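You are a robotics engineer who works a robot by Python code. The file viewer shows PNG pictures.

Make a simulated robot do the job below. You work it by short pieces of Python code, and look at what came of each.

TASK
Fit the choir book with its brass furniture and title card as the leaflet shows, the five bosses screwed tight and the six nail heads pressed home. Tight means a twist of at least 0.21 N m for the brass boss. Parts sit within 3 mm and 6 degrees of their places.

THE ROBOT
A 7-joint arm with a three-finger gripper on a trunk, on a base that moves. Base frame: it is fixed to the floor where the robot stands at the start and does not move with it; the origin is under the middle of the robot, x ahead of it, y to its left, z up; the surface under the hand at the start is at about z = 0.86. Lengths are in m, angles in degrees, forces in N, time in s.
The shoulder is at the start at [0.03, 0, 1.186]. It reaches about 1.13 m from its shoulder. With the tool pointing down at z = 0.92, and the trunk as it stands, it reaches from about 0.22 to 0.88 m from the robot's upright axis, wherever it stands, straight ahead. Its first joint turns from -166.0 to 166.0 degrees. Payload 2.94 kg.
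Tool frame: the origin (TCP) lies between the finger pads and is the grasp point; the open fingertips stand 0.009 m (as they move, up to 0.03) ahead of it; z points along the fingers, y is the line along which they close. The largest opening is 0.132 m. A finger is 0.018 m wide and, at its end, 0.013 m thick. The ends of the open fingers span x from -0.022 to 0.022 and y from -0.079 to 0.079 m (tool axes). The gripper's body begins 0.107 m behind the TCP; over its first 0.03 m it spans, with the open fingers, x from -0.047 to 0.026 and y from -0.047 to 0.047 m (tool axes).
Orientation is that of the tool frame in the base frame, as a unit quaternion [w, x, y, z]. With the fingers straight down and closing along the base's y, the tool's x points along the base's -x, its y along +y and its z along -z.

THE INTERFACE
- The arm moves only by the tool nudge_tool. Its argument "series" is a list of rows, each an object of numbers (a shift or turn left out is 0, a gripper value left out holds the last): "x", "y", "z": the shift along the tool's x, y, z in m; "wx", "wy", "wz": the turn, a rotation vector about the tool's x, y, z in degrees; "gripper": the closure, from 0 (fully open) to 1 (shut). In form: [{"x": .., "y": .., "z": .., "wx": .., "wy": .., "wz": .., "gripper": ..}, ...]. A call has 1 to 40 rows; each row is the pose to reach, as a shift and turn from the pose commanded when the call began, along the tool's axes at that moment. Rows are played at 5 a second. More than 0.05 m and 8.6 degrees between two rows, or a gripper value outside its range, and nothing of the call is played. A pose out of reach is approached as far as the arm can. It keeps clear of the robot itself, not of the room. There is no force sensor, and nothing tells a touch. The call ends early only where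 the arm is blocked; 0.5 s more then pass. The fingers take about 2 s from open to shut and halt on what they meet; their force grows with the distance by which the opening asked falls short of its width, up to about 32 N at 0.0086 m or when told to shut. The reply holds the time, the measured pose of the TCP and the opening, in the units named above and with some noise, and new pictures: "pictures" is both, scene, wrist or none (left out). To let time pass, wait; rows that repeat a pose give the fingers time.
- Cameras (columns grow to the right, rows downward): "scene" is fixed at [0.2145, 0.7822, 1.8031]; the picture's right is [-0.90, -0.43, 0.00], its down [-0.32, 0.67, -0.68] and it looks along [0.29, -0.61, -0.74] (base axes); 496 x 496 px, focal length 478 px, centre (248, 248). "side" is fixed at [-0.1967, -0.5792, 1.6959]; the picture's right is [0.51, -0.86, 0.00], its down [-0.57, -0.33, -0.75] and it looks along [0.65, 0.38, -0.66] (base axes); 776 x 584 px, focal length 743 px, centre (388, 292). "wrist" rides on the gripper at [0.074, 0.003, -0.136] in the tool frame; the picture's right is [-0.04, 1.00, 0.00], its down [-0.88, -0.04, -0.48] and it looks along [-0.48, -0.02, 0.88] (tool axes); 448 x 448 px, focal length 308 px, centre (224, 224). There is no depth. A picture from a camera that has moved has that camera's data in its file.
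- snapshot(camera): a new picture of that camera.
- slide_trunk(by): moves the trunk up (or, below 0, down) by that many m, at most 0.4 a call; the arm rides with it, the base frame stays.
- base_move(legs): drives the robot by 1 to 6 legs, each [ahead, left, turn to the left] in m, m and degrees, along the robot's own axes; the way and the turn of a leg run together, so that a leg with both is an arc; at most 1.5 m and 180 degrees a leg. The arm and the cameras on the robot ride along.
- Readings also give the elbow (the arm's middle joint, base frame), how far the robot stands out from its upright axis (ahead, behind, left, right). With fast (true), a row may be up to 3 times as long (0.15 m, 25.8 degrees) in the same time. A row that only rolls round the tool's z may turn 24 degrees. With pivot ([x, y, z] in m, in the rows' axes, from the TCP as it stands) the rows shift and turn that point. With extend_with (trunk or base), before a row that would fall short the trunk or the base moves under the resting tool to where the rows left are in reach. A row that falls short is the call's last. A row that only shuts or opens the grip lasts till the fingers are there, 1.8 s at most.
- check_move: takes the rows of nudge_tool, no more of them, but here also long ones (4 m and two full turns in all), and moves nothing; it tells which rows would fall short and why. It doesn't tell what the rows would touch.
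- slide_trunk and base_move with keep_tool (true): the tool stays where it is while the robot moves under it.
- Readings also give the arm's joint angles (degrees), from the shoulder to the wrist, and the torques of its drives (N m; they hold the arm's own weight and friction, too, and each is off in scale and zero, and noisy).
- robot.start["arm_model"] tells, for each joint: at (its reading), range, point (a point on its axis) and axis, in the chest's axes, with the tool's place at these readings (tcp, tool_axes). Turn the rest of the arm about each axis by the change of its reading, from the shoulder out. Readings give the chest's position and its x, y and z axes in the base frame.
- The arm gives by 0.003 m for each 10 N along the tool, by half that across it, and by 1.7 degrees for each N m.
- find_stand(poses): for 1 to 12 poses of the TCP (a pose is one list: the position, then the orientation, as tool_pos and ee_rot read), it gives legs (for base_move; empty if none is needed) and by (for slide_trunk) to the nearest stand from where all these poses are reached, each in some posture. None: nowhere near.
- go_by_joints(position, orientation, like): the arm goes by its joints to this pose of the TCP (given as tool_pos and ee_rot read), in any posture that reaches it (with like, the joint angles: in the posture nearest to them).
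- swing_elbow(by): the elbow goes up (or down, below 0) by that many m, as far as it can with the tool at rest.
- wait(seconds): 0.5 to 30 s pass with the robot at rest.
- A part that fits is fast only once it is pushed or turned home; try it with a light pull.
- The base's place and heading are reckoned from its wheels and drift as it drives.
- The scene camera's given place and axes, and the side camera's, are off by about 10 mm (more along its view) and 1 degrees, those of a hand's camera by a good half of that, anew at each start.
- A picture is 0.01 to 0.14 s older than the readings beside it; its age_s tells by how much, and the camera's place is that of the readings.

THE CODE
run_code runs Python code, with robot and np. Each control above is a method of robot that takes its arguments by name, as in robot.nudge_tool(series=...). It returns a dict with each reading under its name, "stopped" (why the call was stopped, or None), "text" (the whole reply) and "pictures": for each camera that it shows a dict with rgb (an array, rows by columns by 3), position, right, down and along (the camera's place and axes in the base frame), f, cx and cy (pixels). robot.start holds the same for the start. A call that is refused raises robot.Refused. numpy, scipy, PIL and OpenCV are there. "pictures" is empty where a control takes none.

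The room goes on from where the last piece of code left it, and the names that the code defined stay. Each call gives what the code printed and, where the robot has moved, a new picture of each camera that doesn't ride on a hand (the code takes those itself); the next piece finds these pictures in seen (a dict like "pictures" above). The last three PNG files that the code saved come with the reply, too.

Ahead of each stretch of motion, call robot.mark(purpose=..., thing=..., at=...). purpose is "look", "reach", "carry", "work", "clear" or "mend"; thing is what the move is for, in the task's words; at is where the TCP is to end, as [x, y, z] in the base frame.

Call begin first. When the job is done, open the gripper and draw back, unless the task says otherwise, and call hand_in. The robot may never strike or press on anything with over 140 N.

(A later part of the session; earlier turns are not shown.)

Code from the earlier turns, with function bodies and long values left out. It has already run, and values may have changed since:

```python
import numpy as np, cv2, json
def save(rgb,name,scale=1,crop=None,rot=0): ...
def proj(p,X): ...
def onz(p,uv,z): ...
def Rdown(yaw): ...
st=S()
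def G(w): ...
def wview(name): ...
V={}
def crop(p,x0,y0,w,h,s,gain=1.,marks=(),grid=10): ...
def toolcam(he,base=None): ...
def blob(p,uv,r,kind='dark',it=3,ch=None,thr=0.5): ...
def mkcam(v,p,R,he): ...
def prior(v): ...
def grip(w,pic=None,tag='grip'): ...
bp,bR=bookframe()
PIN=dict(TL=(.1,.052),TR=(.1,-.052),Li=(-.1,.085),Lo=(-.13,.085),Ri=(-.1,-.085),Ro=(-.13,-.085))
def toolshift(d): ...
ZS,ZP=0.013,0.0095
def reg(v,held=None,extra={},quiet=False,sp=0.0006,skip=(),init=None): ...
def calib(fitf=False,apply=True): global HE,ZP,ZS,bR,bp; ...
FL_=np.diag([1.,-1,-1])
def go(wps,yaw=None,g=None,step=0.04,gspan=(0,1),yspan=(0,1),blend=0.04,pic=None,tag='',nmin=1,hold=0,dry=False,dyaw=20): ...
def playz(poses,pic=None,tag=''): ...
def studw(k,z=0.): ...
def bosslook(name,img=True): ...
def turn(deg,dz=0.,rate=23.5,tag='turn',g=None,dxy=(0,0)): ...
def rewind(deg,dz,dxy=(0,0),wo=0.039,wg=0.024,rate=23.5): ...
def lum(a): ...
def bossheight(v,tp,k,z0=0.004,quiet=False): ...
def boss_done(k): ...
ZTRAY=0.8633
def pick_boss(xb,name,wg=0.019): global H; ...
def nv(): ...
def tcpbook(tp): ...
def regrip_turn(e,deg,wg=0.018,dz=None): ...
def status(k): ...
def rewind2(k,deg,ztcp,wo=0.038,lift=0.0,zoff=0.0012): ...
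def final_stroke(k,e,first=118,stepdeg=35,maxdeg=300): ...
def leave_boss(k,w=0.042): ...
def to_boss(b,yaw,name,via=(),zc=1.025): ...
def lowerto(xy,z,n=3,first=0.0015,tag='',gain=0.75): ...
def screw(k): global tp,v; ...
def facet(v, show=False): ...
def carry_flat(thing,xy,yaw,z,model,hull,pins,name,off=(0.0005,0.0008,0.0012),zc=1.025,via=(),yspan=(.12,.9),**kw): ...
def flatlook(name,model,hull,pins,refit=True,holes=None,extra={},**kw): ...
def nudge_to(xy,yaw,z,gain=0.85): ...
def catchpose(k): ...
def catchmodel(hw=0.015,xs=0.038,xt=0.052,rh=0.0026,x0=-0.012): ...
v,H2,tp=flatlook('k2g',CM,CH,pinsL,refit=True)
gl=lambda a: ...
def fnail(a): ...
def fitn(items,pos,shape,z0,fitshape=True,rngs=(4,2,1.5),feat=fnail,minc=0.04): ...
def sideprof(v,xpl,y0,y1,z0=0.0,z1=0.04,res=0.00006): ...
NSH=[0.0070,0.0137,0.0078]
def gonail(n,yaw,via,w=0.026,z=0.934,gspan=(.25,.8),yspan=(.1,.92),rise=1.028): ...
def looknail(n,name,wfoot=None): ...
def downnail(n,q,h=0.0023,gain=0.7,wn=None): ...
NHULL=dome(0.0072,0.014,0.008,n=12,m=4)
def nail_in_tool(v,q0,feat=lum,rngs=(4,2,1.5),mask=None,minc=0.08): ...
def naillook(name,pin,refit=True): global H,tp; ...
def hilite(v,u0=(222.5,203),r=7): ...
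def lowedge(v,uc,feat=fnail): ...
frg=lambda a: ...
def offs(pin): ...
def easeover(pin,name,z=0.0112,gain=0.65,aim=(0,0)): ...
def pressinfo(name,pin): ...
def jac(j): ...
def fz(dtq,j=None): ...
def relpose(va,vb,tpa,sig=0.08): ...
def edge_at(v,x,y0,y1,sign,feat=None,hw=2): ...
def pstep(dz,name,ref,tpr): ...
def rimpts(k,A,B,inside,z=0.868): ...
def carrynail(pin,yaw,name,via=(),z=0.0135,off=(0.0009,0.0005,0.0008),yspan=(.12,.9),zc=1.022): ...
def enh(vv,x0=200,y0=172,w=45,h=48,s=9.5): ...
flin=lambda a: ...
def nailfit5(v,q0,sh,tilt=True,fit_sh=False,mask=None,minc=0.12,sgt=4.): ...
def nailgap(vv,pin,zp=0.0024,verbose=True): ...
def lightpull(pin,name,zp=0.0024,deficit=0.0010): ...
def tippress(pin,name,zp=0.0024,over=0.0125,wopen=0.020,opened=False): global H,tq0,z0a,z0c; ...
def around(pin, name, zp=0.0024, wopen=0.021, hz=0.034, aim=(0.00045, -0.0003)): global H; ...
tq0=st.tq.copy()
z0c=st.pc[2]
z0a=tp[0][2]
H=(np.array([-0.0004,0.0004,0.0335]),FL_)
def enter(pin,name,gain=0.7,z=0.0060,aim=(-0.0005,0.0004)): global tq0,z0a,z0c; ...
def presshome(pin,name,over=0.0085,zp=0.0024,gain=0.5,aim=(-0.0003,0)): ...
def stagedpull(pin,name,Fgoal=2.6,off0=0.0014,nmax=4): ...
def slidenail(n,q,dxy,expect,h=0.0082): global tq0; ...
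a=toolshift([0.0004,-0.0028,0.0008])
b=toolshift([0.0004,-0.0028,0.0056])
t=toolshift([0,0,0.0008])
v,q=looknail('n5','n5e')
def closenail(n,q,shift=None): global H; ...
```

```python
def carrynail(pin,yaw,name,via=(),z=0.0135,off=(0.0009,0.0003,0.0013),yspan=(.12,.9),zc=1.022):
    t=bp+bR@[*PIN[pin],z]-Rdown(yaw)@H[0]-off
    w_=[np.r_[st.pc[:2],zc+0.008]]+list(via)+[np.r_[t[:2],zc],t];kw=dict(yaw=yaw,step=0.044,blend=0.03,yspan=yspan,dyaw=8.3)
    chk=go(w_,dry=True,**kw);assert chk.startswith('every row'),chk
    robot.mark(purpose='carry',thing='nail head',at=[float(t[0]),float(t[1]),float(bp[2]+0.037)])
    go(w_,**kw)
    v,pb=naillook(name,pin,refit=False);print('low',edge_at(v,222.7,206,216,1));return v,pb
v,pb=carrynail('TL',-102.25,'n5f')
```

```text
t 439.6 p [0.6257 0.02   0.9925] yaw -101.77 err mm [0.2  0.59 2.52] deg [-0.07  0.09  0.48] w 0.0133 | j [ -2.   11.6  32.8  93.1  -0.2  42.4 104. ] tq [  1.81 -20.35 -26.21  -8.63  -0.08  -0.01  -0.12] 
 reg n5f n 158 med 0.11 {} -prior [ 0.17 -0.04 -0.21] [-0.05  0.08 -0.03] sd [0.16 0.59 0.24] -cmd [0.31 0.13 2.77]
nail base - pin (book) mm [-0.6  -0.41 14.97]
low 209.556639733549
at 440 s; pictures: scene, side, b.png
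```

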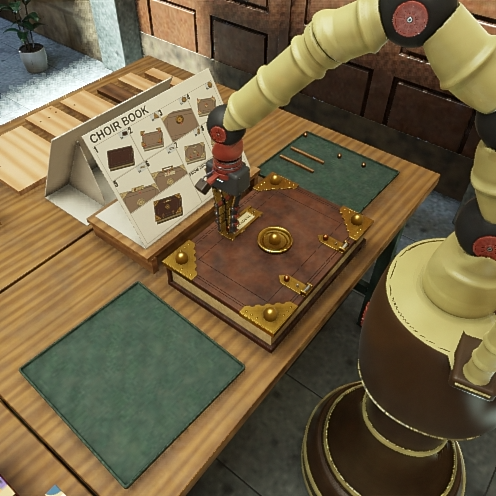

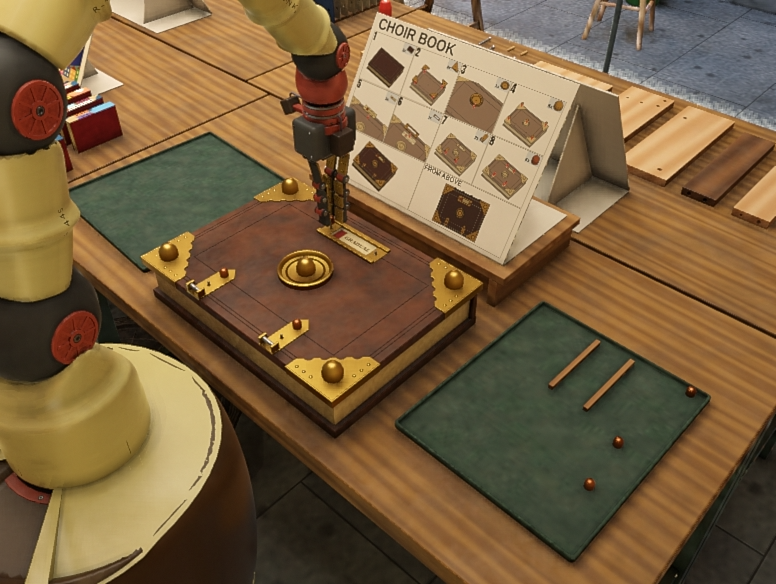

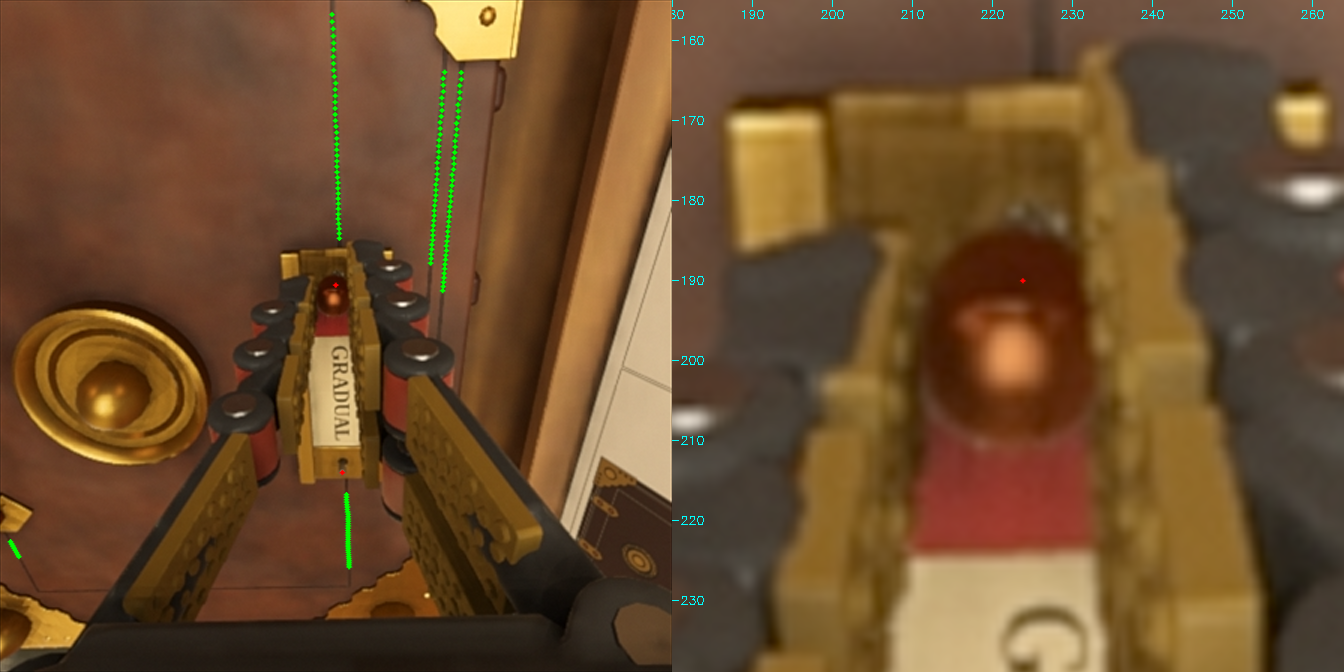

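```python
vf=V['f7'];tpf=reg(vf,None,quiet=False);cf=mkcam(vf,*tpf,HE)
def tobook(c,uv,z): return bR.T@(onz(c,uv,bp[2]+z)-bp)
def yedge(vv,c,x,y,z,sign,rg=3.5):
    u=proj(c,bp+bR@[x,y,z]);e=edge_at(vv,u[0],u[1]-rg,u[1]+rg,sign);return tobook(c,(u[0],e),z)[1],u,e
FE={}
for nm,x,y,z,sg in (('endL',0.094,0.0645,0.003,1),('red',0.098,0.0235,0.001,1),('winR',0.098,-0.040,0.003,-1),('endR',0.093,-0.0645,0.003,-1)):
    yy,u,e=yedge(vf,cf,x,y,z,sg,5);FE[nm]=(x,yy,z,sg);print(nm,yy*1000,u,e)
for k in('TL','TR'):
    u=proj(cf,bp+bR@[*PIN[k],ZP]);q_=blob(vf,u,3.5,'bright',thr=.6);print(k,u,q_,tobook(cf,q_,ZP)*1000)
c=mkcam(v,*tp,HE);mk=[]
for nm,(x,y,z,sg) in FE.items():
    yy,u,e=yedge(v,c,x,y,z,sg);print(nm,'now-ref mm %.2f'%((yy-y)*1000),u,e);mk+=[(*u,(255,0,0)),(u[0],e,(0,255,0))]
u=proj(c,bp+bR@[*PIN['TR'],ZP]);q_=blob(v,u,2.5,'bright',thr=.6);print(u,q_,tobook(c,q_,ZP)*1000)
mf=[(*proj(cf,bp+bR@[x,y,z]),(0,255,0)) for x,y,z,sg in FE.values()]+[(*proj(cf,bp+bR@[*PIN[k],ZP]),(255,0,0)) for k in('TL','TR')]
save(np.hstack([crop(vf,165,60,110,240,4,1.2,mf),crop(v,185,155,80,174.5,5.5,1.2,mk+[(*u,(255,0,0))])[:960] if False else cv2.resize(crop(v,185,155,80,175,5.5,1.2,mk+[(*u,(255,0,0))]),(440,960))]),'a.png')
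```

```text
reg f7 n 131 med 0.20 {'pTL': [-0.0, -0.2], 'pTR': [0.1, 0.3]} -prior [-0.19  0.43 -0.19] [-0.    0.01  0.02] sd [0.08 0.18 0.23] -cmd [1.46 0.84 1.94]
endL 64.5807941646351 [202.779   74.7265] 74.55357166757032
red 23.40527386310228 [215.3577 156.5047] 156.73106108222788
winR -39.69476012615789 [220.1665 253.9888] 253.67188102768515
endR -62.94282573130154 [214.3755 283.9667] 282.24142613800797
TL [216.1068 103.5961] [216.1003 103.7544] [99.9971 51.944   9.6887]
TR [223.9272 275.081 ] [223.8099 274.8635] [ 99.9334 -51.7551   9.6495]
endL now-ref mm 0.31 [213.4009 167.1228] 166.6933322675773
red now-ref mm -0.02 [222.3234 224.4018] 224.50973792184539
winR now-ref mm 0.44 [225.1639 297.1409] 296.7872095123694
endR now-ref mm 0.17 [219.8696 319.1878] 319.1032672925166
[228.2493 315.0549] [228.1524 314.6147] [ 99.9384 -51.4493   9.6496]
at 440 s; pictures: a.png
```

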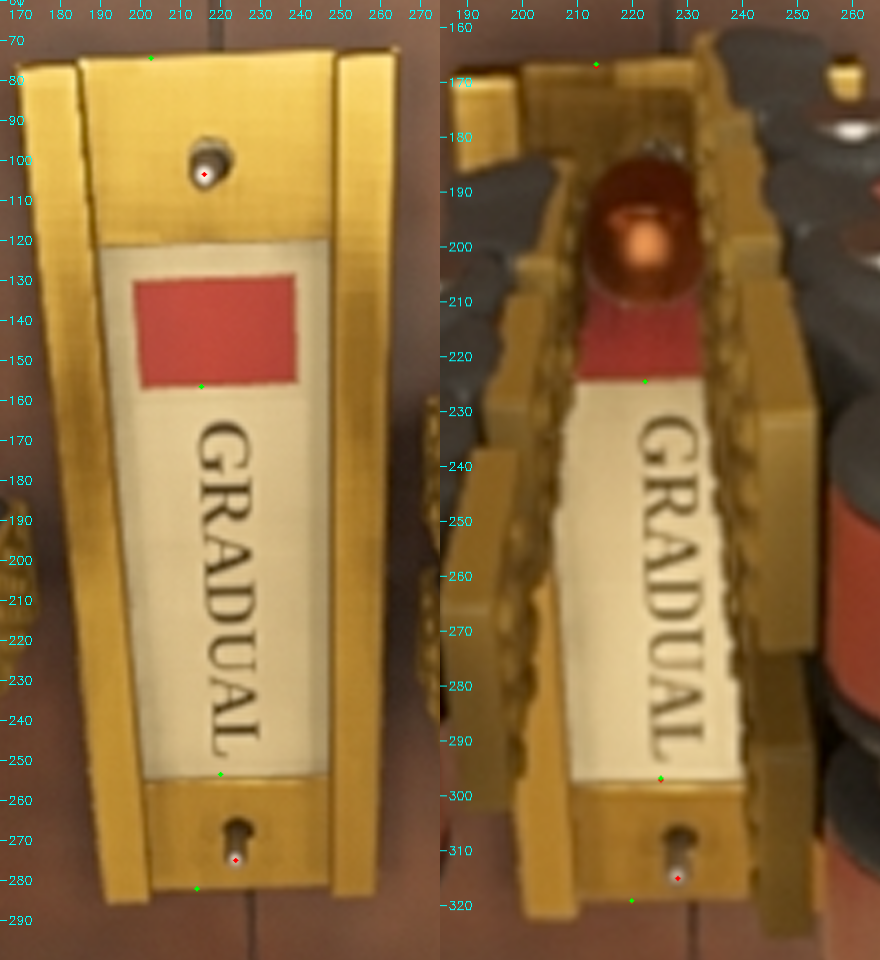

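```python
reg0=reg
YE={'on':[]}
def reg(v,held=None,extra={},quiet=False,**kw):
    tp_=reg0(v,held,extra,quiet,**kw)
    if YE['on']:
        for _ in range(2):
            c=mkcam(v,*tp_,HE);d=[yedge(v,c,x,y,z,sg,2.5)[0]-y for x,y,z,sg in YE['on']]
            tp_=(tp_[0]-bR[:,1]*np.median(d),tp_[1])
            if not quiet and _==0: print('   y marks',np.round(np.array(d)*1000,2))
    return tp_
YE['on']=[FE['endL'],FE['red'],FE['winR']]
v,pb=naillook(v,'TL',refit=False)
v,pb=easeover('TL','n5g',z=0.0118,gain=0.6)
```

```text
reg n5f n 158 med 0.11 {} -prior [ 0.17 -0.04 -0.21] [-0.05  0.08 -0.03] sd [0.16 0.59 0.24] -cmd [0.31 0.13 2.77]
   y marks [ 0.31 -0.02  0.44]
nail base - pin (book) mm [-0.6  -0.72 14.97]
d [ 0.44  0.34 -3.17]
 t 440.1 p [0.6246 0.0198 0.9883] yaw -101.77 err mm [-1.34  0.05  1.49] deg [-0.07  0.09  0.48] w 0.0133 | j [ -2.   11.7  33.   93.1  -0.2  42.1 104. ] tq [  0.78 -20.56 -26.2   -8.76  -0.01  -0.07  -0.06] 
 reg n5g n 155 med 0.11 {'pTR': [0.2, 0.0]} -prior [-0.51 -0.    0.45] [-0.06  0.11 -0.06] sd [0.1  0.38 0.23] -cmd [-0.4  -0.39  2.3 ]
   y marks [0.65 0.07 0.42]
nail base - pin (book) mm [-0.85 -1.09 11.33]
at 440 s; pictures: scene, side, b.png
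```

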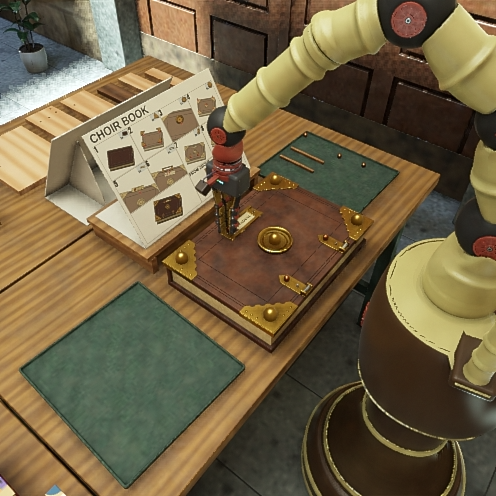

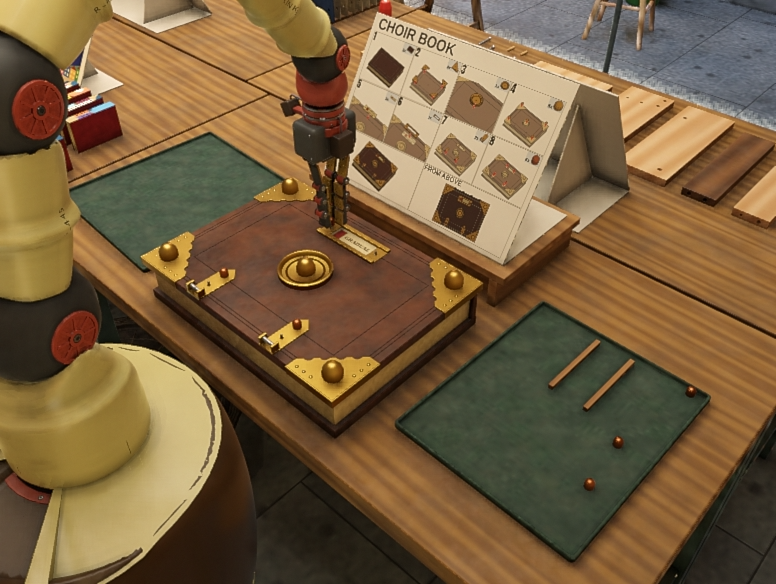

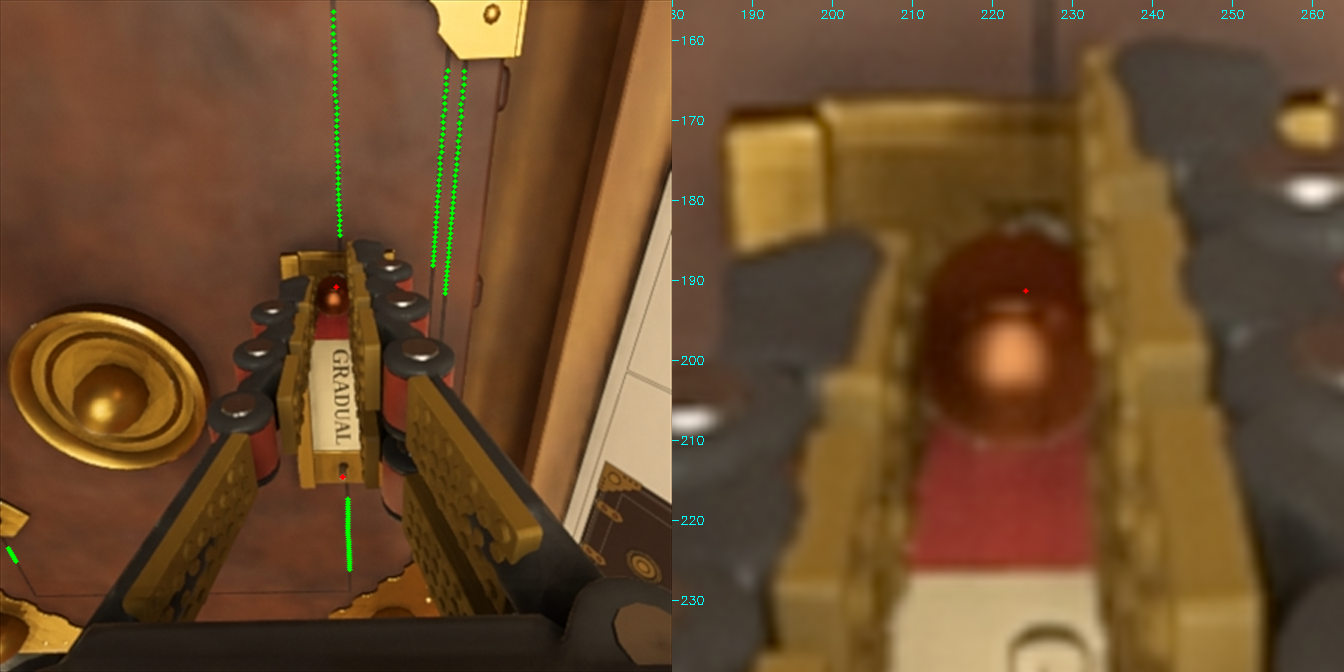

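```python
H=(np.array([-0.0001,0.00042,0.0348]),FL_)
v,pb=easeover('TL','n5h',z=0.0113,gain=0.75)
```

```text
d [ 0.77  0.55 -0.02]
 t 441.0 p [0.6263 0.0209 0.9884] yaw -101.77 err mm [-0.41  0.6   1.61] deg [-0.07  0.09  0.48] w 0.0133 | j [ -2.2  11.9  33.   92.9  -0.2  42.1 104.1] tq [  1.49 -21.14 -25.94  -8.29   0.05  -0.03  -0.1 ] 
 reg n5h n 149 med 0.19 {'pTR': [0.2, -0.2]} -prior [ 0.28  0.4  -0.61] [-0.02  0.09 -0.03] sd [0.11 0.4  0.24] -cmd [0.35 0.26 1.81]
   y marks [0.5  0.02 0.4 ]
nail base - pin (book) mm [ 0.39  0.61 10.81]
at 441 s; pictures: scene, side, b.png
```

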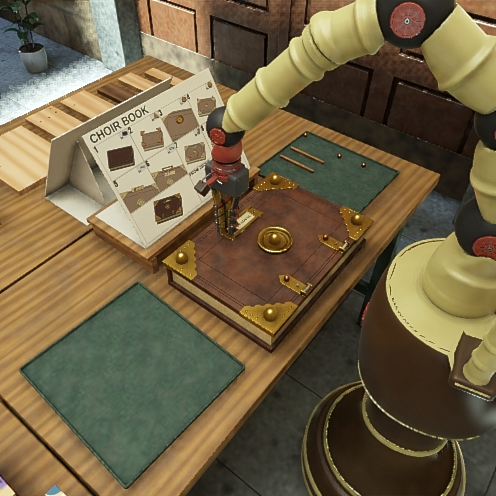

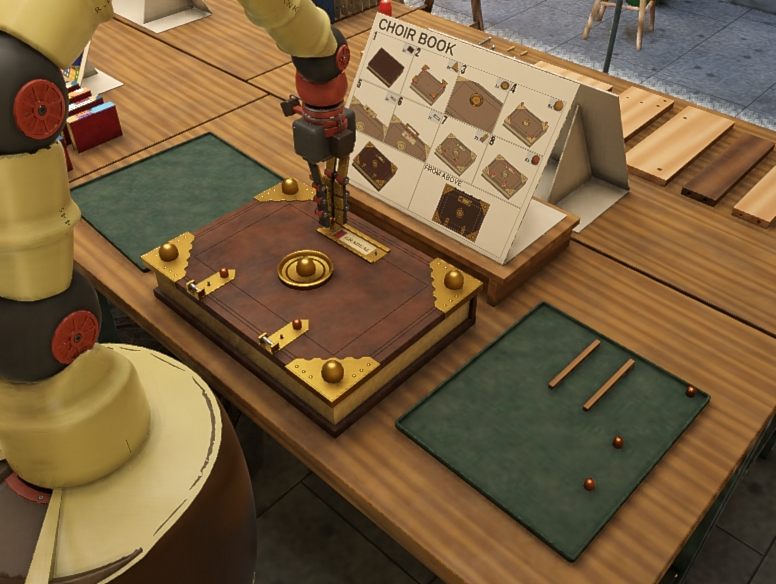

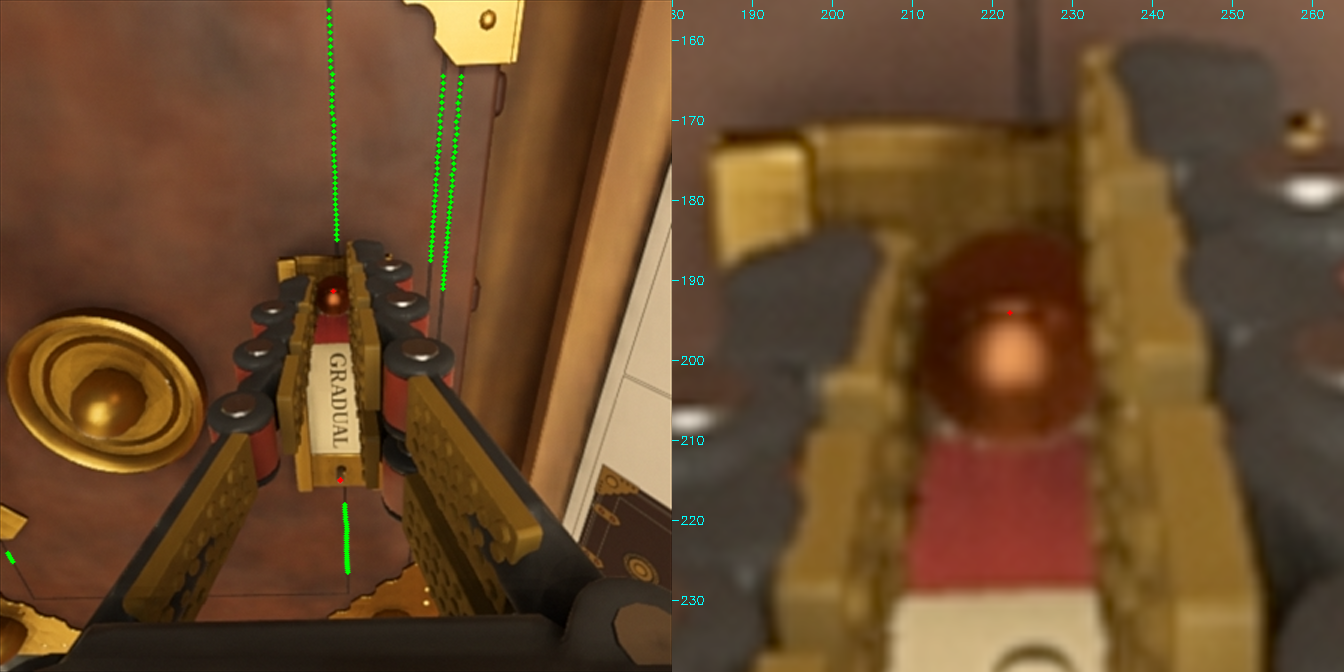

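```python
pb,F=enter('TL','n5i',gain=0.45,z=0.0062,aim=(0,0))
ZT=0.0030
if pb[2]<0.0078 and F[2]>-3 and np.abs(offs('TL')[:2]).max()<0.001: pb,F=presshome('TL','n5j',zp=ZT,aim=(-0.0001,0))
save(np.hstack([crop(V[k],195,160,55,65,8,1.6) for k in ('n5i','n5j') if k in V]),'a.png')
```

```text
t 442.0 p [0.6264 0.0206 0.9847] yaw -101.77 err mm [-0.08  0.53  2.52] deg [-0.07  0.09  0.48] w 0.0133 | j [ -2.1  12.1  33.2  92.9  -0.2  41.6 104.1] tq [  1.05 -21.18 -25.97  -8.25  -0.03  -0.05   0.01] 
 reg n5i n 143 med 0.20 {'pTR': [-0.0, 0.0]} -prior [-0.65  0.1  -0.41] [-0.01  0.02 -0.08] sd [0.12 0.41 0.27] -cmd [ 0.08 -0.19  2.32]
   y marks [ 0.05 -0.35 -0.04]
nail base - pin (book) mm [0.06 0.28 6.71]
F [ 0.  -0.3  0. ] hl [222.3206 199.3654]
 t 443.5 p [0.625  0.0191 0.9791] yaw -101.77 err mm [-1.38 -0.85  9.13] deg [-0.05  0.25  0.48] w 0.0127 | j [ -2.2  13.1  33.3  92.2  -0.2  41.4 104.1] tq [  0.13 -13.34 -18.06  -6.83   0.17  -2.3    0.02] 
 reg n5j n 140 med 0.20 {'pTR': [-0.1, 0.0]} -prior [-0.29  0.03 -0.3 ] [-0.01  0.01 -0.08] sd [0.12 0.41 0.27] -cmd [ 0.01 -0.54  9.32]
   y marks [ 0.02 -0.38  0.03]
nail base - pin (book) mm [-0.09 -0.26  1.5 ]
lag mm 7.00 -> 23.3 N hl [222.8112 200.779 ] low 211.72900427891082 dtq [-1.36  7.8   7.88  1.46  0.12 -2.27  0.12] w 0.0127
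F [  7.4   1.1 -20. ]
  n5j low 211.75 z if on axis 2.78 tcp-pin [-0.4  -0.07 36.3 ]
at 444 s; pictures: scene, side, b.png, a.png
```

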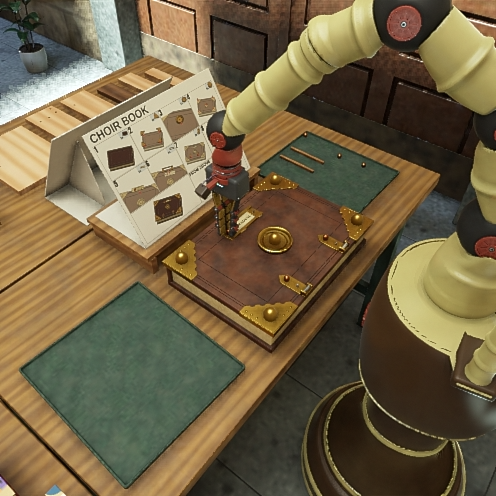

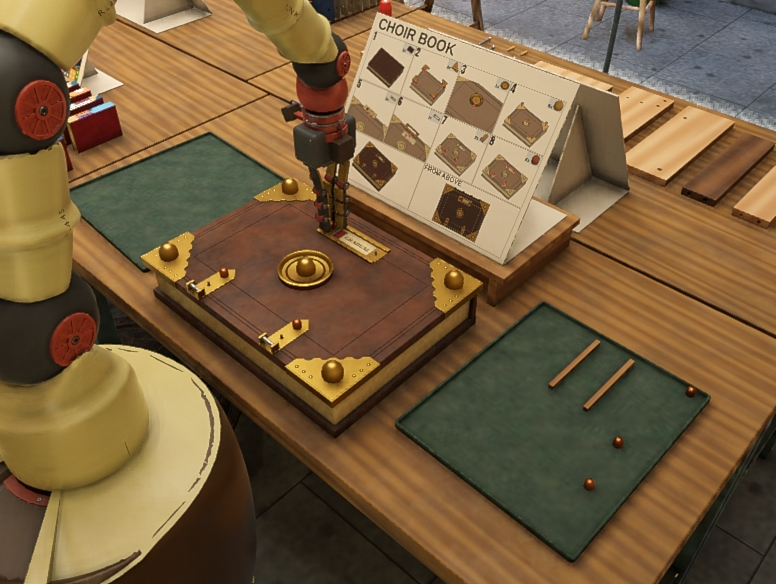

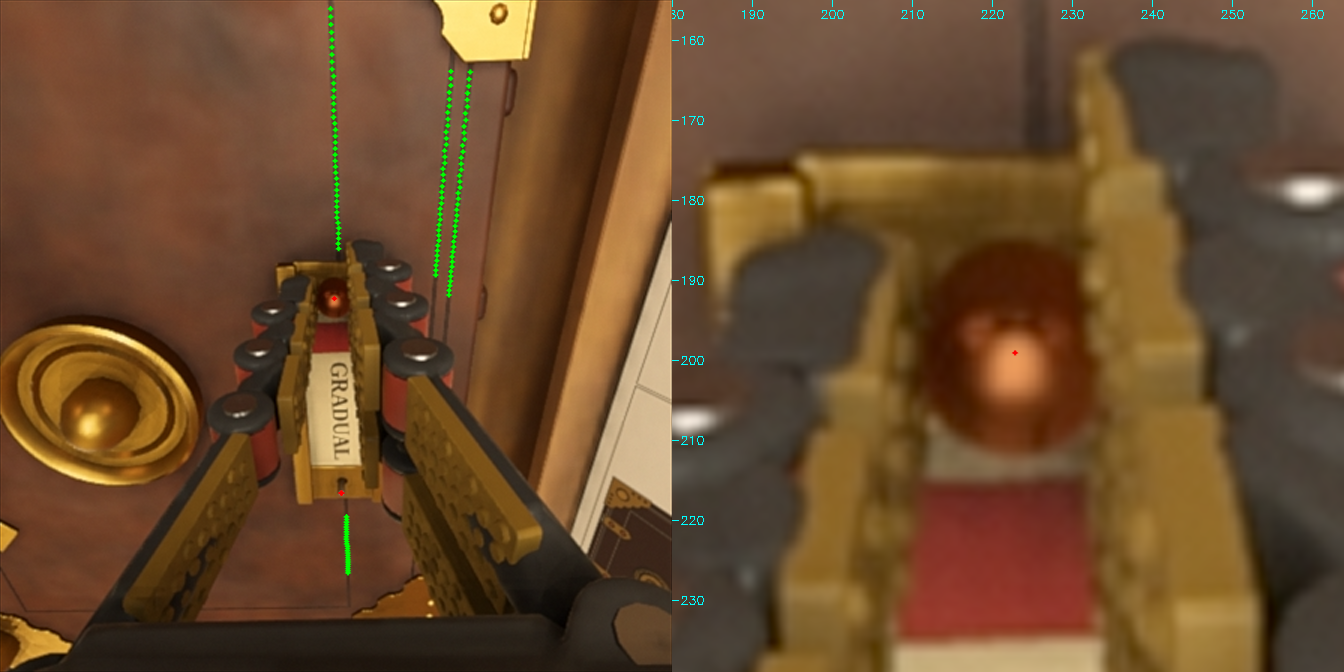

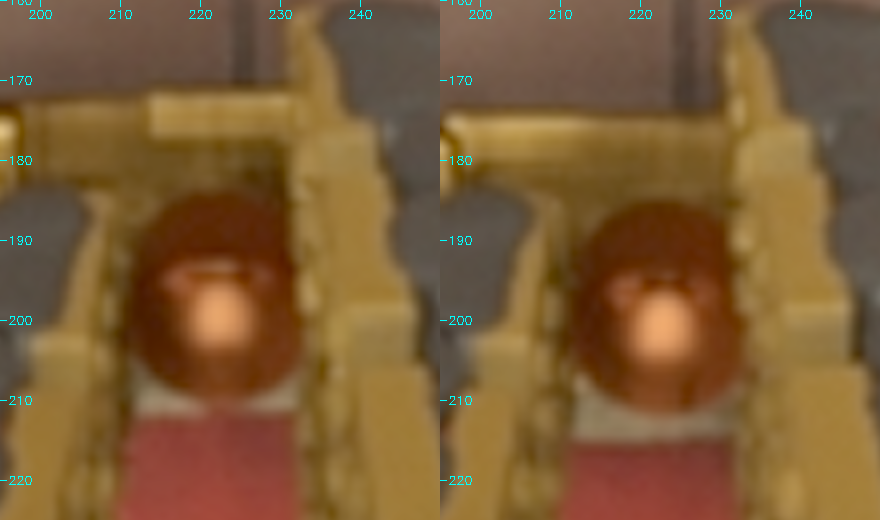

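```python
def stagedpull(pin,name,Fgoal=2.2,off0=0.0014,nmax=4):
    v0=wview(name+'_');tp0=tp;dz=(tp[0][2]-st.pc[2])-off0
    robot.mark(purpose='work',thing='nail head',at=[float(x) for x in tp[0]])
    for i in range(nmax):
        go([st.pc+[0,0,dz]],step=0.0045,tag='pull')
        v=wview(name+str(i));tb=relpose(v0,v,tp0);F=fz(st.tq-tq0);rise=tb[0][2]-tp0[0][2]
        print('   rise %.2f mm'%(rise*1000),'tcp-cmd %.2f'%((tb[0][2]-st.pc[2])*1000),'F',np.round(F,1),'hl',hilite(v,(222.5,203)))
        if rise>0.0005 or F[2]>=Fgoal: break
        dz=float(np.clip((Fgoal+0.8-F[2])/4500,0.0004,0.0009))
    return rise,F
rise,F=stagedpull('TL','n5k',off0=0.0021)
```

```text
pull t 444.2 p [0.625  0.0191 0.9791] yaw -101.77 err mm [-1.38 -0.85  1.91] deg [-0.13  0.34  0.48] w 0.0127 | j [ -2.1  12.8  33.3  92.5  -0.1  41.4 104. ] tq [ -0.38 -20.35 -25.61  -8.88   0.17  -1.1    0.03] 
 rel n5k_ n5k0 d book mm [-0.02  0.03 -0.02] deg [-0.  0.  0.] 56557
   rise -0.02 mm tcp-cmd 2.08 F [ 3.1  1.1 -3.5] hl [222.7545 200.894 ]
pull t 444.5 p [0.625  0.0191 0.9791] yaw -101.77 err mm [-1.38 -0.85  1.01] deg [-0.13  0.34  0.48] w 0.0127 | j [ -2.1  12.7  33.4  92.6  -0.2  41.3 104. ] tq [ -0.31 -20.48 -25.22  -8.5    0.16  -0.83   0.02] 
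 rel n5k_ n5k1 d book mm [-0.01  0.06  0.  ] deg [ 0. -0.  0.] 56557
   rise 0.00 mm tcp-cmd 1.20 F [ 2.2  1.  -3.2] hl [222.7933 200.9111]
pull t 444.8 p [0.625  0.0191 0.9791] yaw -101.77 err mm [-1.38 -0.85  0.11] deg [-0.14  0.18  0.48] w 0.0127 | j [ -2.1  12.6  33.4  92.7  -0.2  41.3 104. ] tq [ -0.52 -21.28 -26.31  -8.55   0.19  -0.36   0.01] 
 rel n5k_ n5k2 d book mm [-0.02  0.02 -0.01] deg [-0.  0.  0.] 56557
   rise -0.01 mm tcp-cmd 0.29 F [ 0.8  1.1 -0.3] hl [222.7738 200.9019]
pull t 445.1 p [0.6249 0.0191 0.9791] yaw -101.77 err mm [-1.48 -0.85 -0.62] deg [-0.14  0.18  0.48] w 0.0127 | j [ -2.1  12.5  33.4  92.8  -0.2  41.2 104. ] tq [ -0.62 -22.55 -27.91  -8.98   0.16  -0.07   0.04] 
 rel n5k_ n5k3 d book mm [-0.    0.02  0.  ] deg [ 0. -0. -0.] 56557
   rise 0.00 mm tcp-cmd -0.43 F [-0.1  1.   3.1] hl [222.671  200.8276]
at 445 s; pictures: scene, side
```

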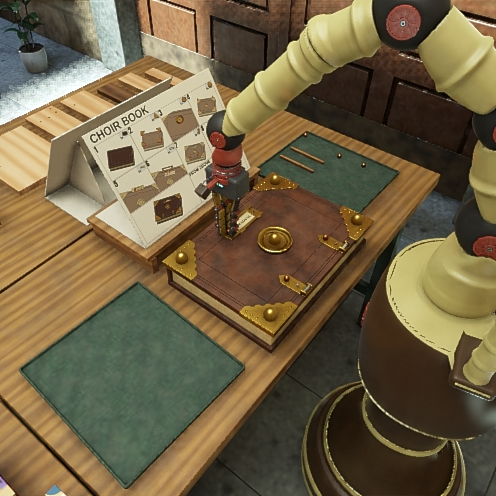

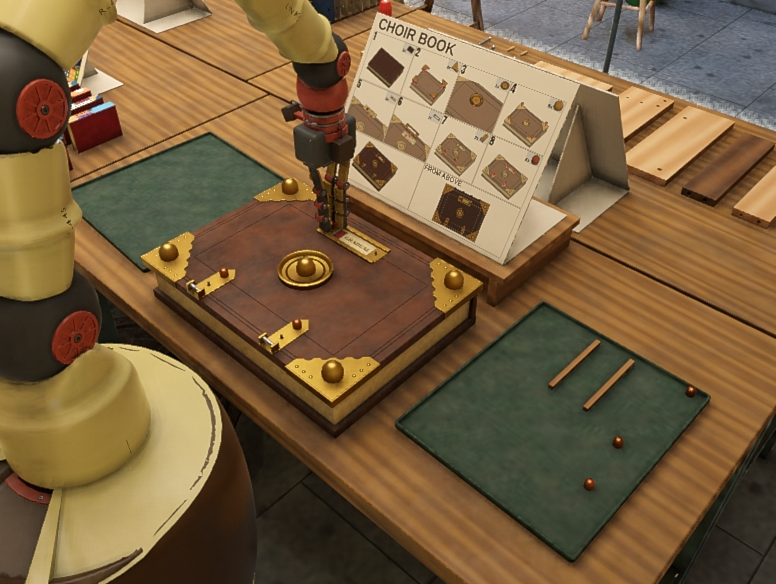

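```python
go([st.pc+[0,0,0.0005]],step=0.004,tag='pull')
v=wview('n5l');tb=relpose(V['n5k_'],v,tp);F=fz(st.tq-tq0);rise=tb[0][2]-tp[0][2];print('rise %.2f'%(rise*1000),np.round(F,1))
if rise<0.0004:
    robot.mark(purpose='clear',thing='nail head',at=[float(st.pc[0]),float(st.pc[1]),1.02])
    grip(0.0175)
    v=wview('n5m');nailgap(v,'TL',ZT);print(np.round(fz(st.tq-tq0),1))
    save(np.hstack([crop(V[k],180,160,80,65,8,1.6) for k in ('n5l','n5m')]),'a.png')
```

```text
pull t 445.6 p [0.6256 0.0202 0.9824] yaw -101.86 err mm [-0.78  0.25  2.18] deg [-0.16  0.02  0.39] w 0.0127 | j [ -2.2  12.3  33.3  92.9  -0.3  41.3 104.2] tq [  0.6  -20.29 -25.68  -8.59   0.05  -0.08  -0.1 ] 
 rel n5k_ n5l d book mm [-0.05  0.59  3.23] deg [-0.    0.08 -0.04] 56557
rise 3.23 [ 0.6  0.2 -1. ]
at 446 s; pictures: scene, side
```

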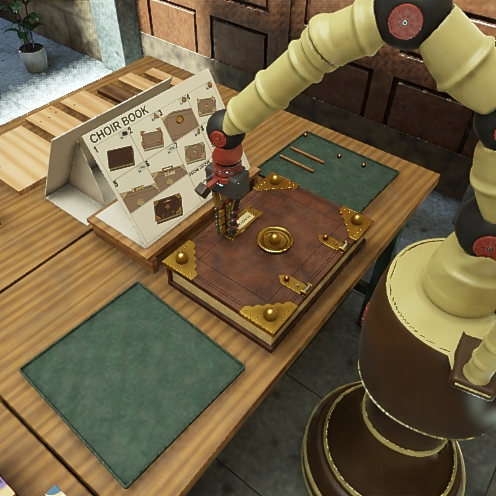

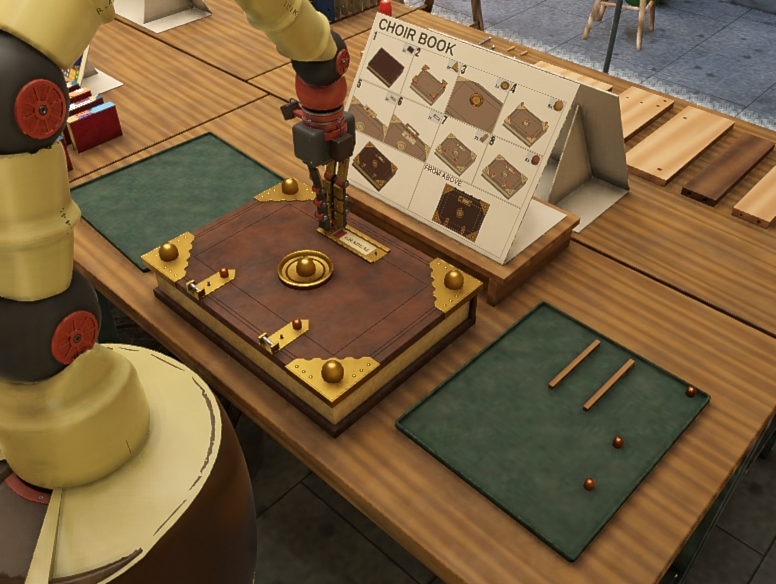

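```python
H=(np.array([-0.0001,0.00042,0.0333]),FL_)
robot.mark(purpose='mend',thing='nail head',at=[float(st.pc[0]),float(st.pc[1]),float(st.pc[2]+0.007)])
v,pb=naillook(v,'TL',refit=False)
v,pb=easeover('TL','n5m',z=0.0135,gain=0.4);print(hilite(v,(222.5,201)))
```

```text
reg n5l n 142 med 0.19 {'pTR': [-0.0, 0.0]} -prior [ 0.34 -0.1  -0.29] [-0.01  0.   -0.01] sd [0.12 0.41 0.27] -cmd [-0.01  0.59  2.27]
   y marks [ 0.59 -0.05  0.11]
nail base - pin (book) mm [-0.2   0.75  6.21]
d [ 0.02 -0.31  7.29]
 t 446.5 p [0.6257 0.0199 0.9885] yaw -101.86 err mm [-0.7   0.26  0.99] deg [-0.07  0.09  0.39] w 0.0127 | j [ -2.1  11.9  33.   92.9  -0.2  42.1 104.1] tq [  0.73 -20.38 -26.45  -8.78  -0.06   0.15   0.02] 
 reg n5m n 153 med 0.11 {'pTR': [0.0, 0.0]} -prior [-0.   -0.01 -0.21] [-0.04  0.08 -0.03] sd [0.1  0.38 0.23] -cmd [0.2  0.72 1.28]
   y marks [0.68 0.04 0.07]
nail base - pin (book) mm [-0.03  0.66 12.5 ]
[222.8144 200.8744]
at 447 s; pictures: scene, side, b.png
```

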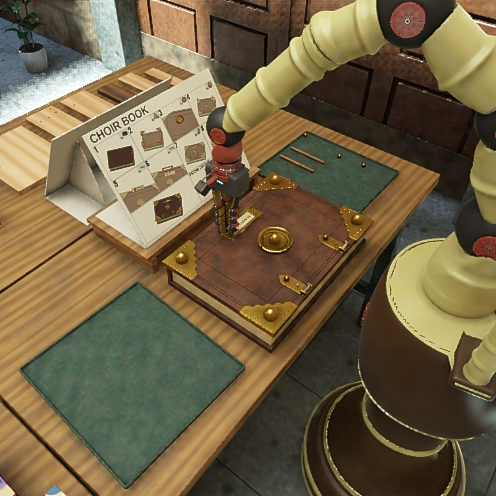

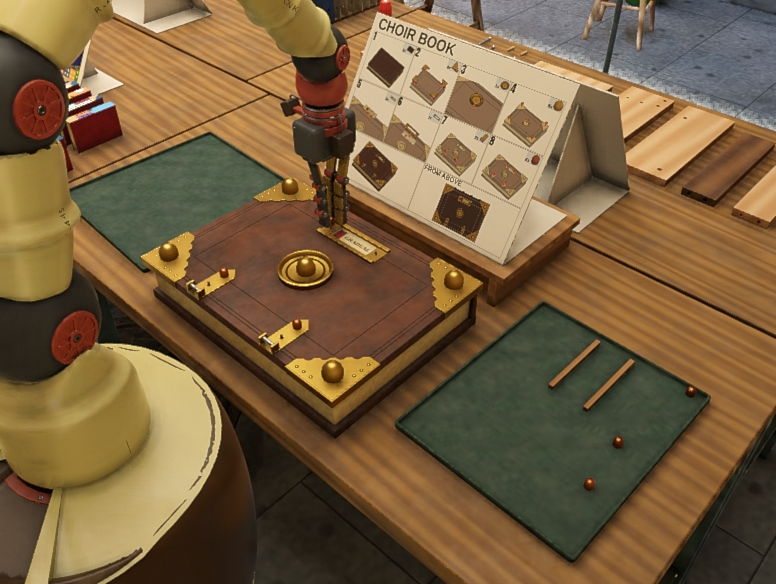

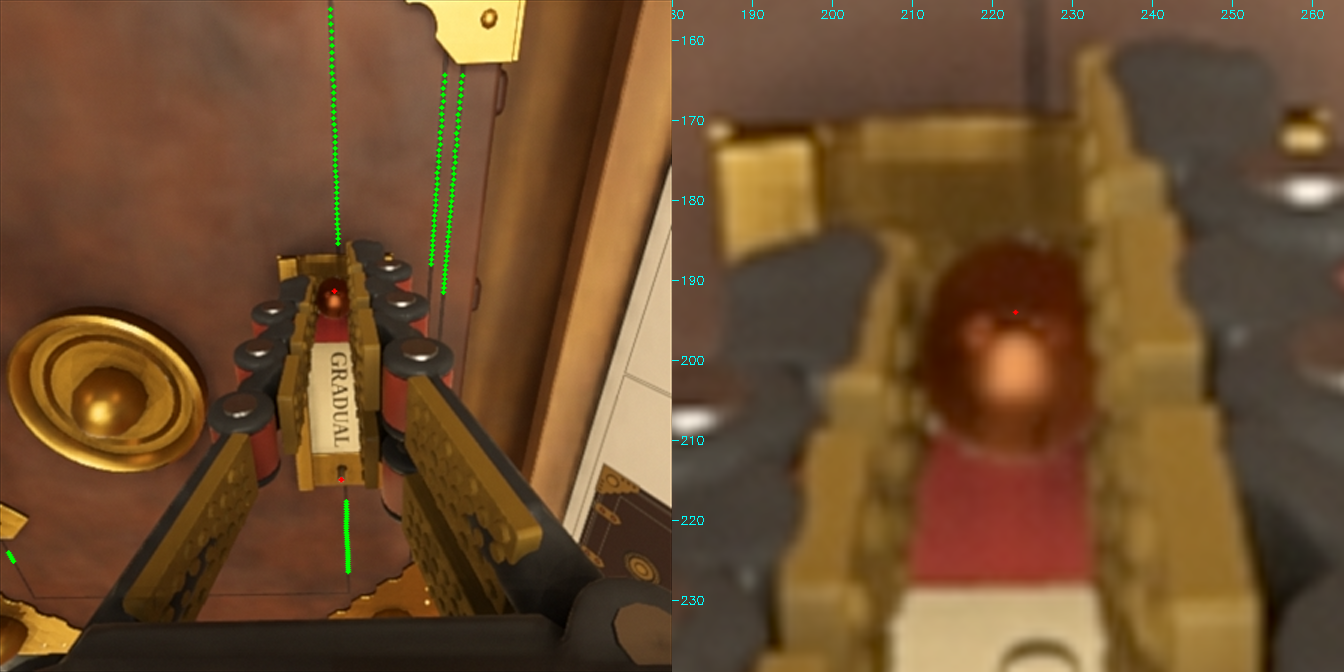

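```python
def enter(pin,name,gain=0.7,z=0.0060,aim=(-0.0005,0.0004),up=None):
    global tq0,z0c,z0a
    tq0=st.tq.copy();e=offs(pin);d=bR@np.r_[-gain*(e[:2]-aim),0];a=st.pc+d+[0,0,-0.001 if up is None else up];t=st.pc+d+[0,0,z-e[2]]
    playz([(a,st.yaw,None)]*(1 if up is None else 2)+[((a+t)/2,st.yaw,None),(t,st.yaw,None)])
    v,pb=naillook(name,pin,refit=False);F=fz(st.tq-tq0);print('F',np.round(F,1),'hl',hilite(v,proj(toolcam(HE),H[0]-[0,0,NSH[1]])+[-0.5,-3]));z0c=st.pc[2];z0a=tp[0][2]
    if abs(F[2])<2: tq0=(tq0+st.tq)/2
    return pb,F
pb,F=enter('TL','n5n',gain=0.4,z=0.0058,aim=(0,0),up=0.0025)
if pb[2]<0.0082 and F[2]>-3 and np.abs(offs('TL')[:2]).max()<0.001: pb,F=presshome('TL','n5o',zp=ZT,aim=(-0.0001,0),over=0.0066)
save(np.hstack([crop(V[k],195,160,55,65,8,1.6) for k in ('n5n','n5o','n5j') if k in V]),'a.png')
```

```text
t 447.8 p [0.6254 0.0209 0.9825] yaw -101.86 err mm [-0.96  1.52  1.69] deg [-0.07  0.09  0.39] w 0.0127 | j [ -2.2  12.2  33.3  93.   -0.2  41.4 104.2] tq [  0.25 -20.31 -26.09  -8.59  -0.04  -0.02   0.  ] 
 reg n5n n 145 med 0.19 {'pTR': [0.1, 0.1]} -prior [-0.21 -0.19  0.38] [-0.04  0.05 -0.04] sd [0.11 0.4  0.25] -cmd [-0.32  1.07  1.86]
   y marks [0.39 0.29 0.72]
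nail base - pin (book) mm [-0.58  0.31  6.38]
F [ 0.3  0.2 -0.9] hl [222.854 200.851]
 t 448.6 p [0.6254 0.0201 0.9782] yaw -101.86 err mm [-1.15  0.92  7.37] deg [-0.07  0.09  0.39] w 0.0127 | j [ -2.   12.7  33.4  92.6   0.   41.1 103.7] tq [  2.99 -14.94 -18.72  -6.04  -0.27  -1.1   -0.01] 
 reg n5o n 139 med 0.20 {} -prior [ 0.07 -0.02  0.47] [ 0.   -0.01  0.05] sd [0.15 0.59 0.29] -cmd [-0.18  0.55  7.99]
   y marks [0.52 0.09 0.95]
nail base - pin (book) mm [-0.04 -0.41  2.53]
lag mm 6.13 -> 20.4 N hl [222.8473 200.8765] low 211.57647552888304 dtq [ 2.5   5.4   7.55  2.64 -0.22 -1.16 -0.02] w 0.0127
F [  3.4  -1.4 -15.2]
  n5o low 211.57 z if on axis 2.39 tcp-pin [-0.47 -0.26 35.83]
at 449 s; pictures: scene, side, b.png, a.png
```

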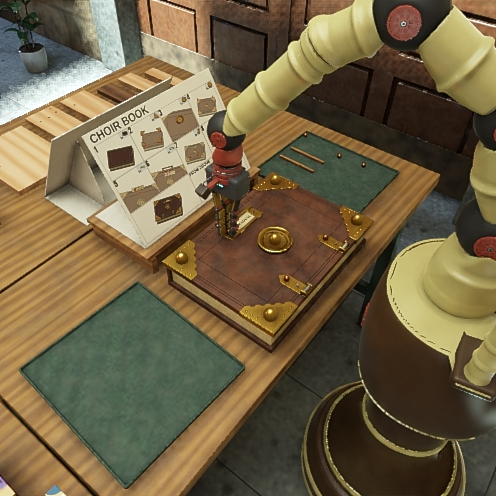

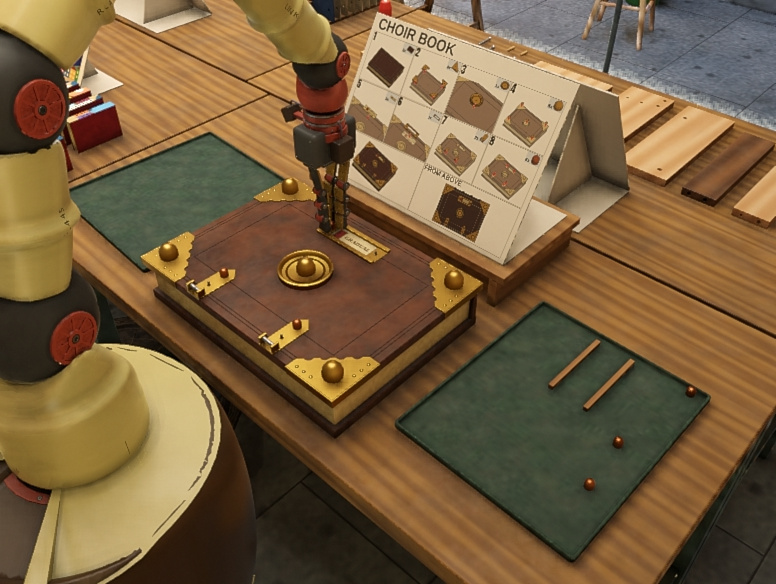

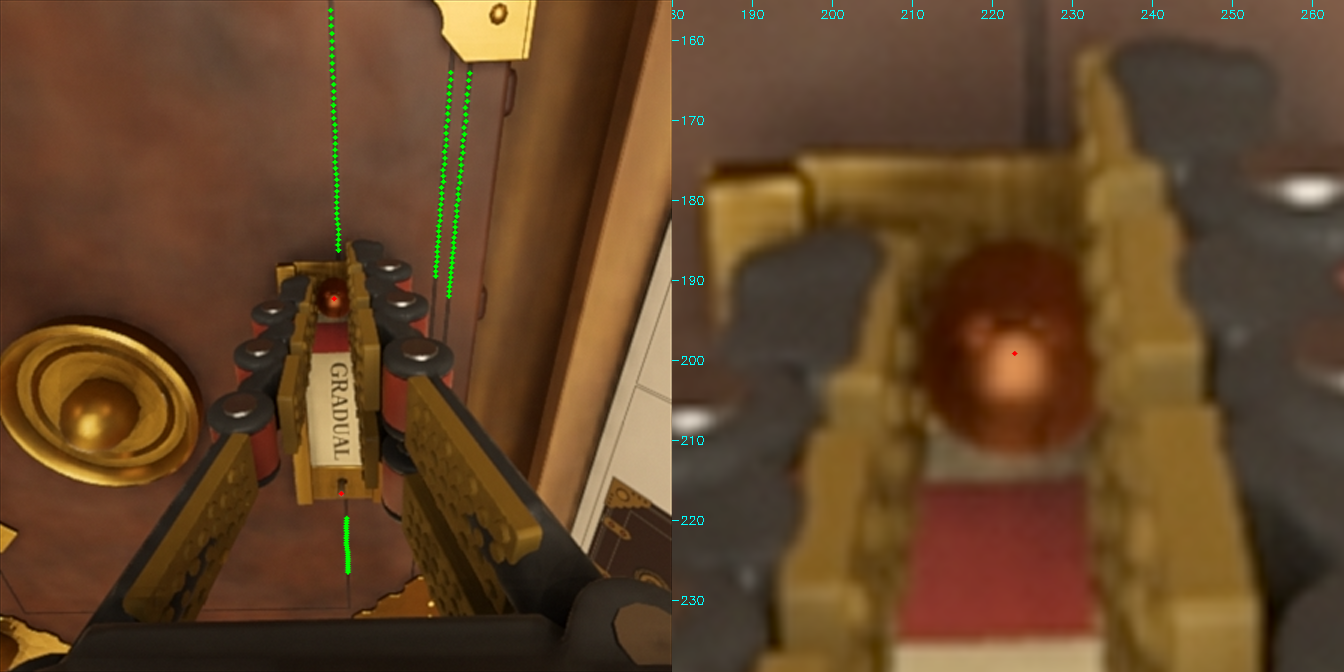

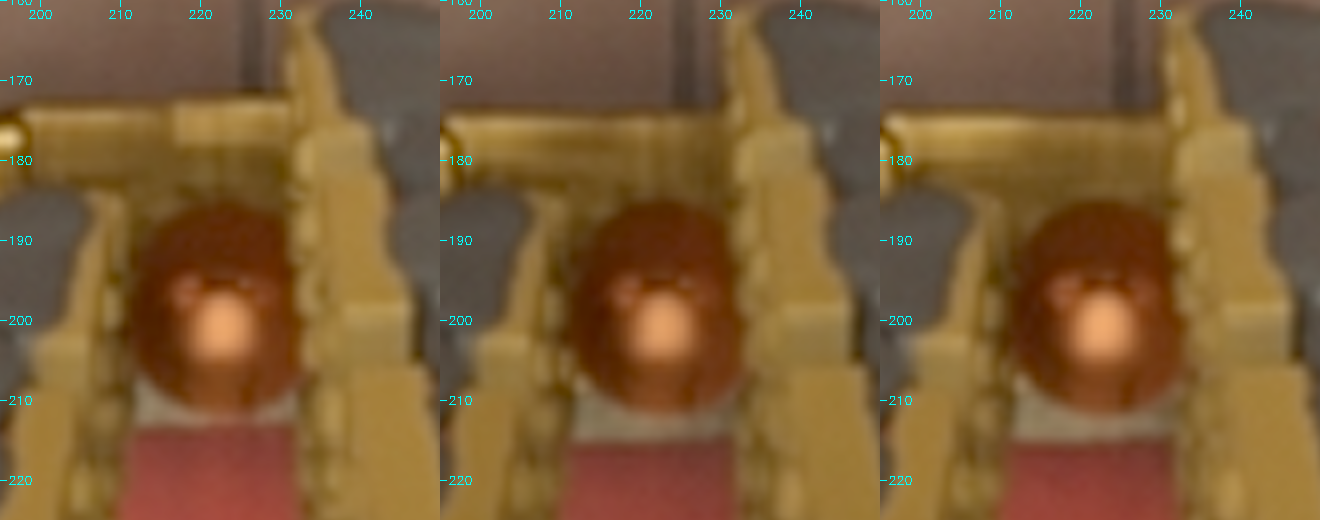

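```python
tpj=reg(V['n5j'],NHULL@H[1].T+H[0],quiet=True);tp=relpose(V['n5j'],V['n5o'],tpj)
def stagedpull(pin,name,Fgoal=1.8,off0=0.0014,offmin=0.0,nmax=4):
    v0=wview(name+'_');tp0=tp;dz=(tp[0][2]-st.pc[2])-off0
    robot.mark(purpose='work',thing='nail head',at=[float(x) for x in tp[0]])
    for i in range(nmax):
        go([st.pc+[0,0,dz]],step=0.0045,tag='pull')
        v=wview(name+str(i));tb=relpose(v0,v,tp0);F=fz(st.tq-tq0);rise=tb[0][2]-tp0[0][2];off=tb[0][2]-st.pc[2]
        print('   rise %.2f mm'%(rise*1000),'tcp-cmd %.2f'%(off*1000),'F',np.round(F,1))
        if rise>0.0005 or F[2]>=Fgoal or off<offmin+0.0002: break
        dz=float(min(np.clip((Fgoal+0.5-F[2])/4500,0.0003,0.0009),off-offmin))
    return rise,F
rise,F=stagedpull('TL','n5p',off0=0.0009,offmin=-0.0001)
```

```text
rel n5j n5o d book mm [ 0.02 -0.07 -0.08] deg [-0.   -0.01  0.  ] 56557
pull t 449.2 p [0.6255 0.0201 0.9782] yaw -101.77 err mm [-1.05  0.92 -0.11] deg [-0.07  0.09  0.48] w 0.0127 | j [ -2.   12.7  33.4  92.6   0.   41.3 103.8] tq [  0.3  -21.11 -26.71  -9.15   0.    -0.74  -0.02] 
 rel n5p_ n5p0 d book mm [-0.03  0.28  0.11] deg [-0.01  0.06 -0.01] 56548
   rise 0.11 mm tcp-cmd 1.01 F [ 1.9  0.3 -0.8]
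pull t 449.6 p [0.6255 0.0201 0.9782] yaw -101.77 err mm [-1.05  0.92 -0.8 ] deg [-0.07  0.09  0.48] w 0.0127 | j [ -2.1  12.6  33.4  92.8  -0.1  41.2 103.9] tq [  2.17 -22.65 -28.65  -9.34  -0.13  -0.36  -0.07] 
 rel n5p_ n5p1 d book mm [-0.01  0.27  0.01] deg [-0.02  0.08 -0.02] 56548
   rise 0.01 mm tcp-cmd 0.22 F [ 0.5 -0.7  3.3]
at 450 s; pictures: scene, side
```

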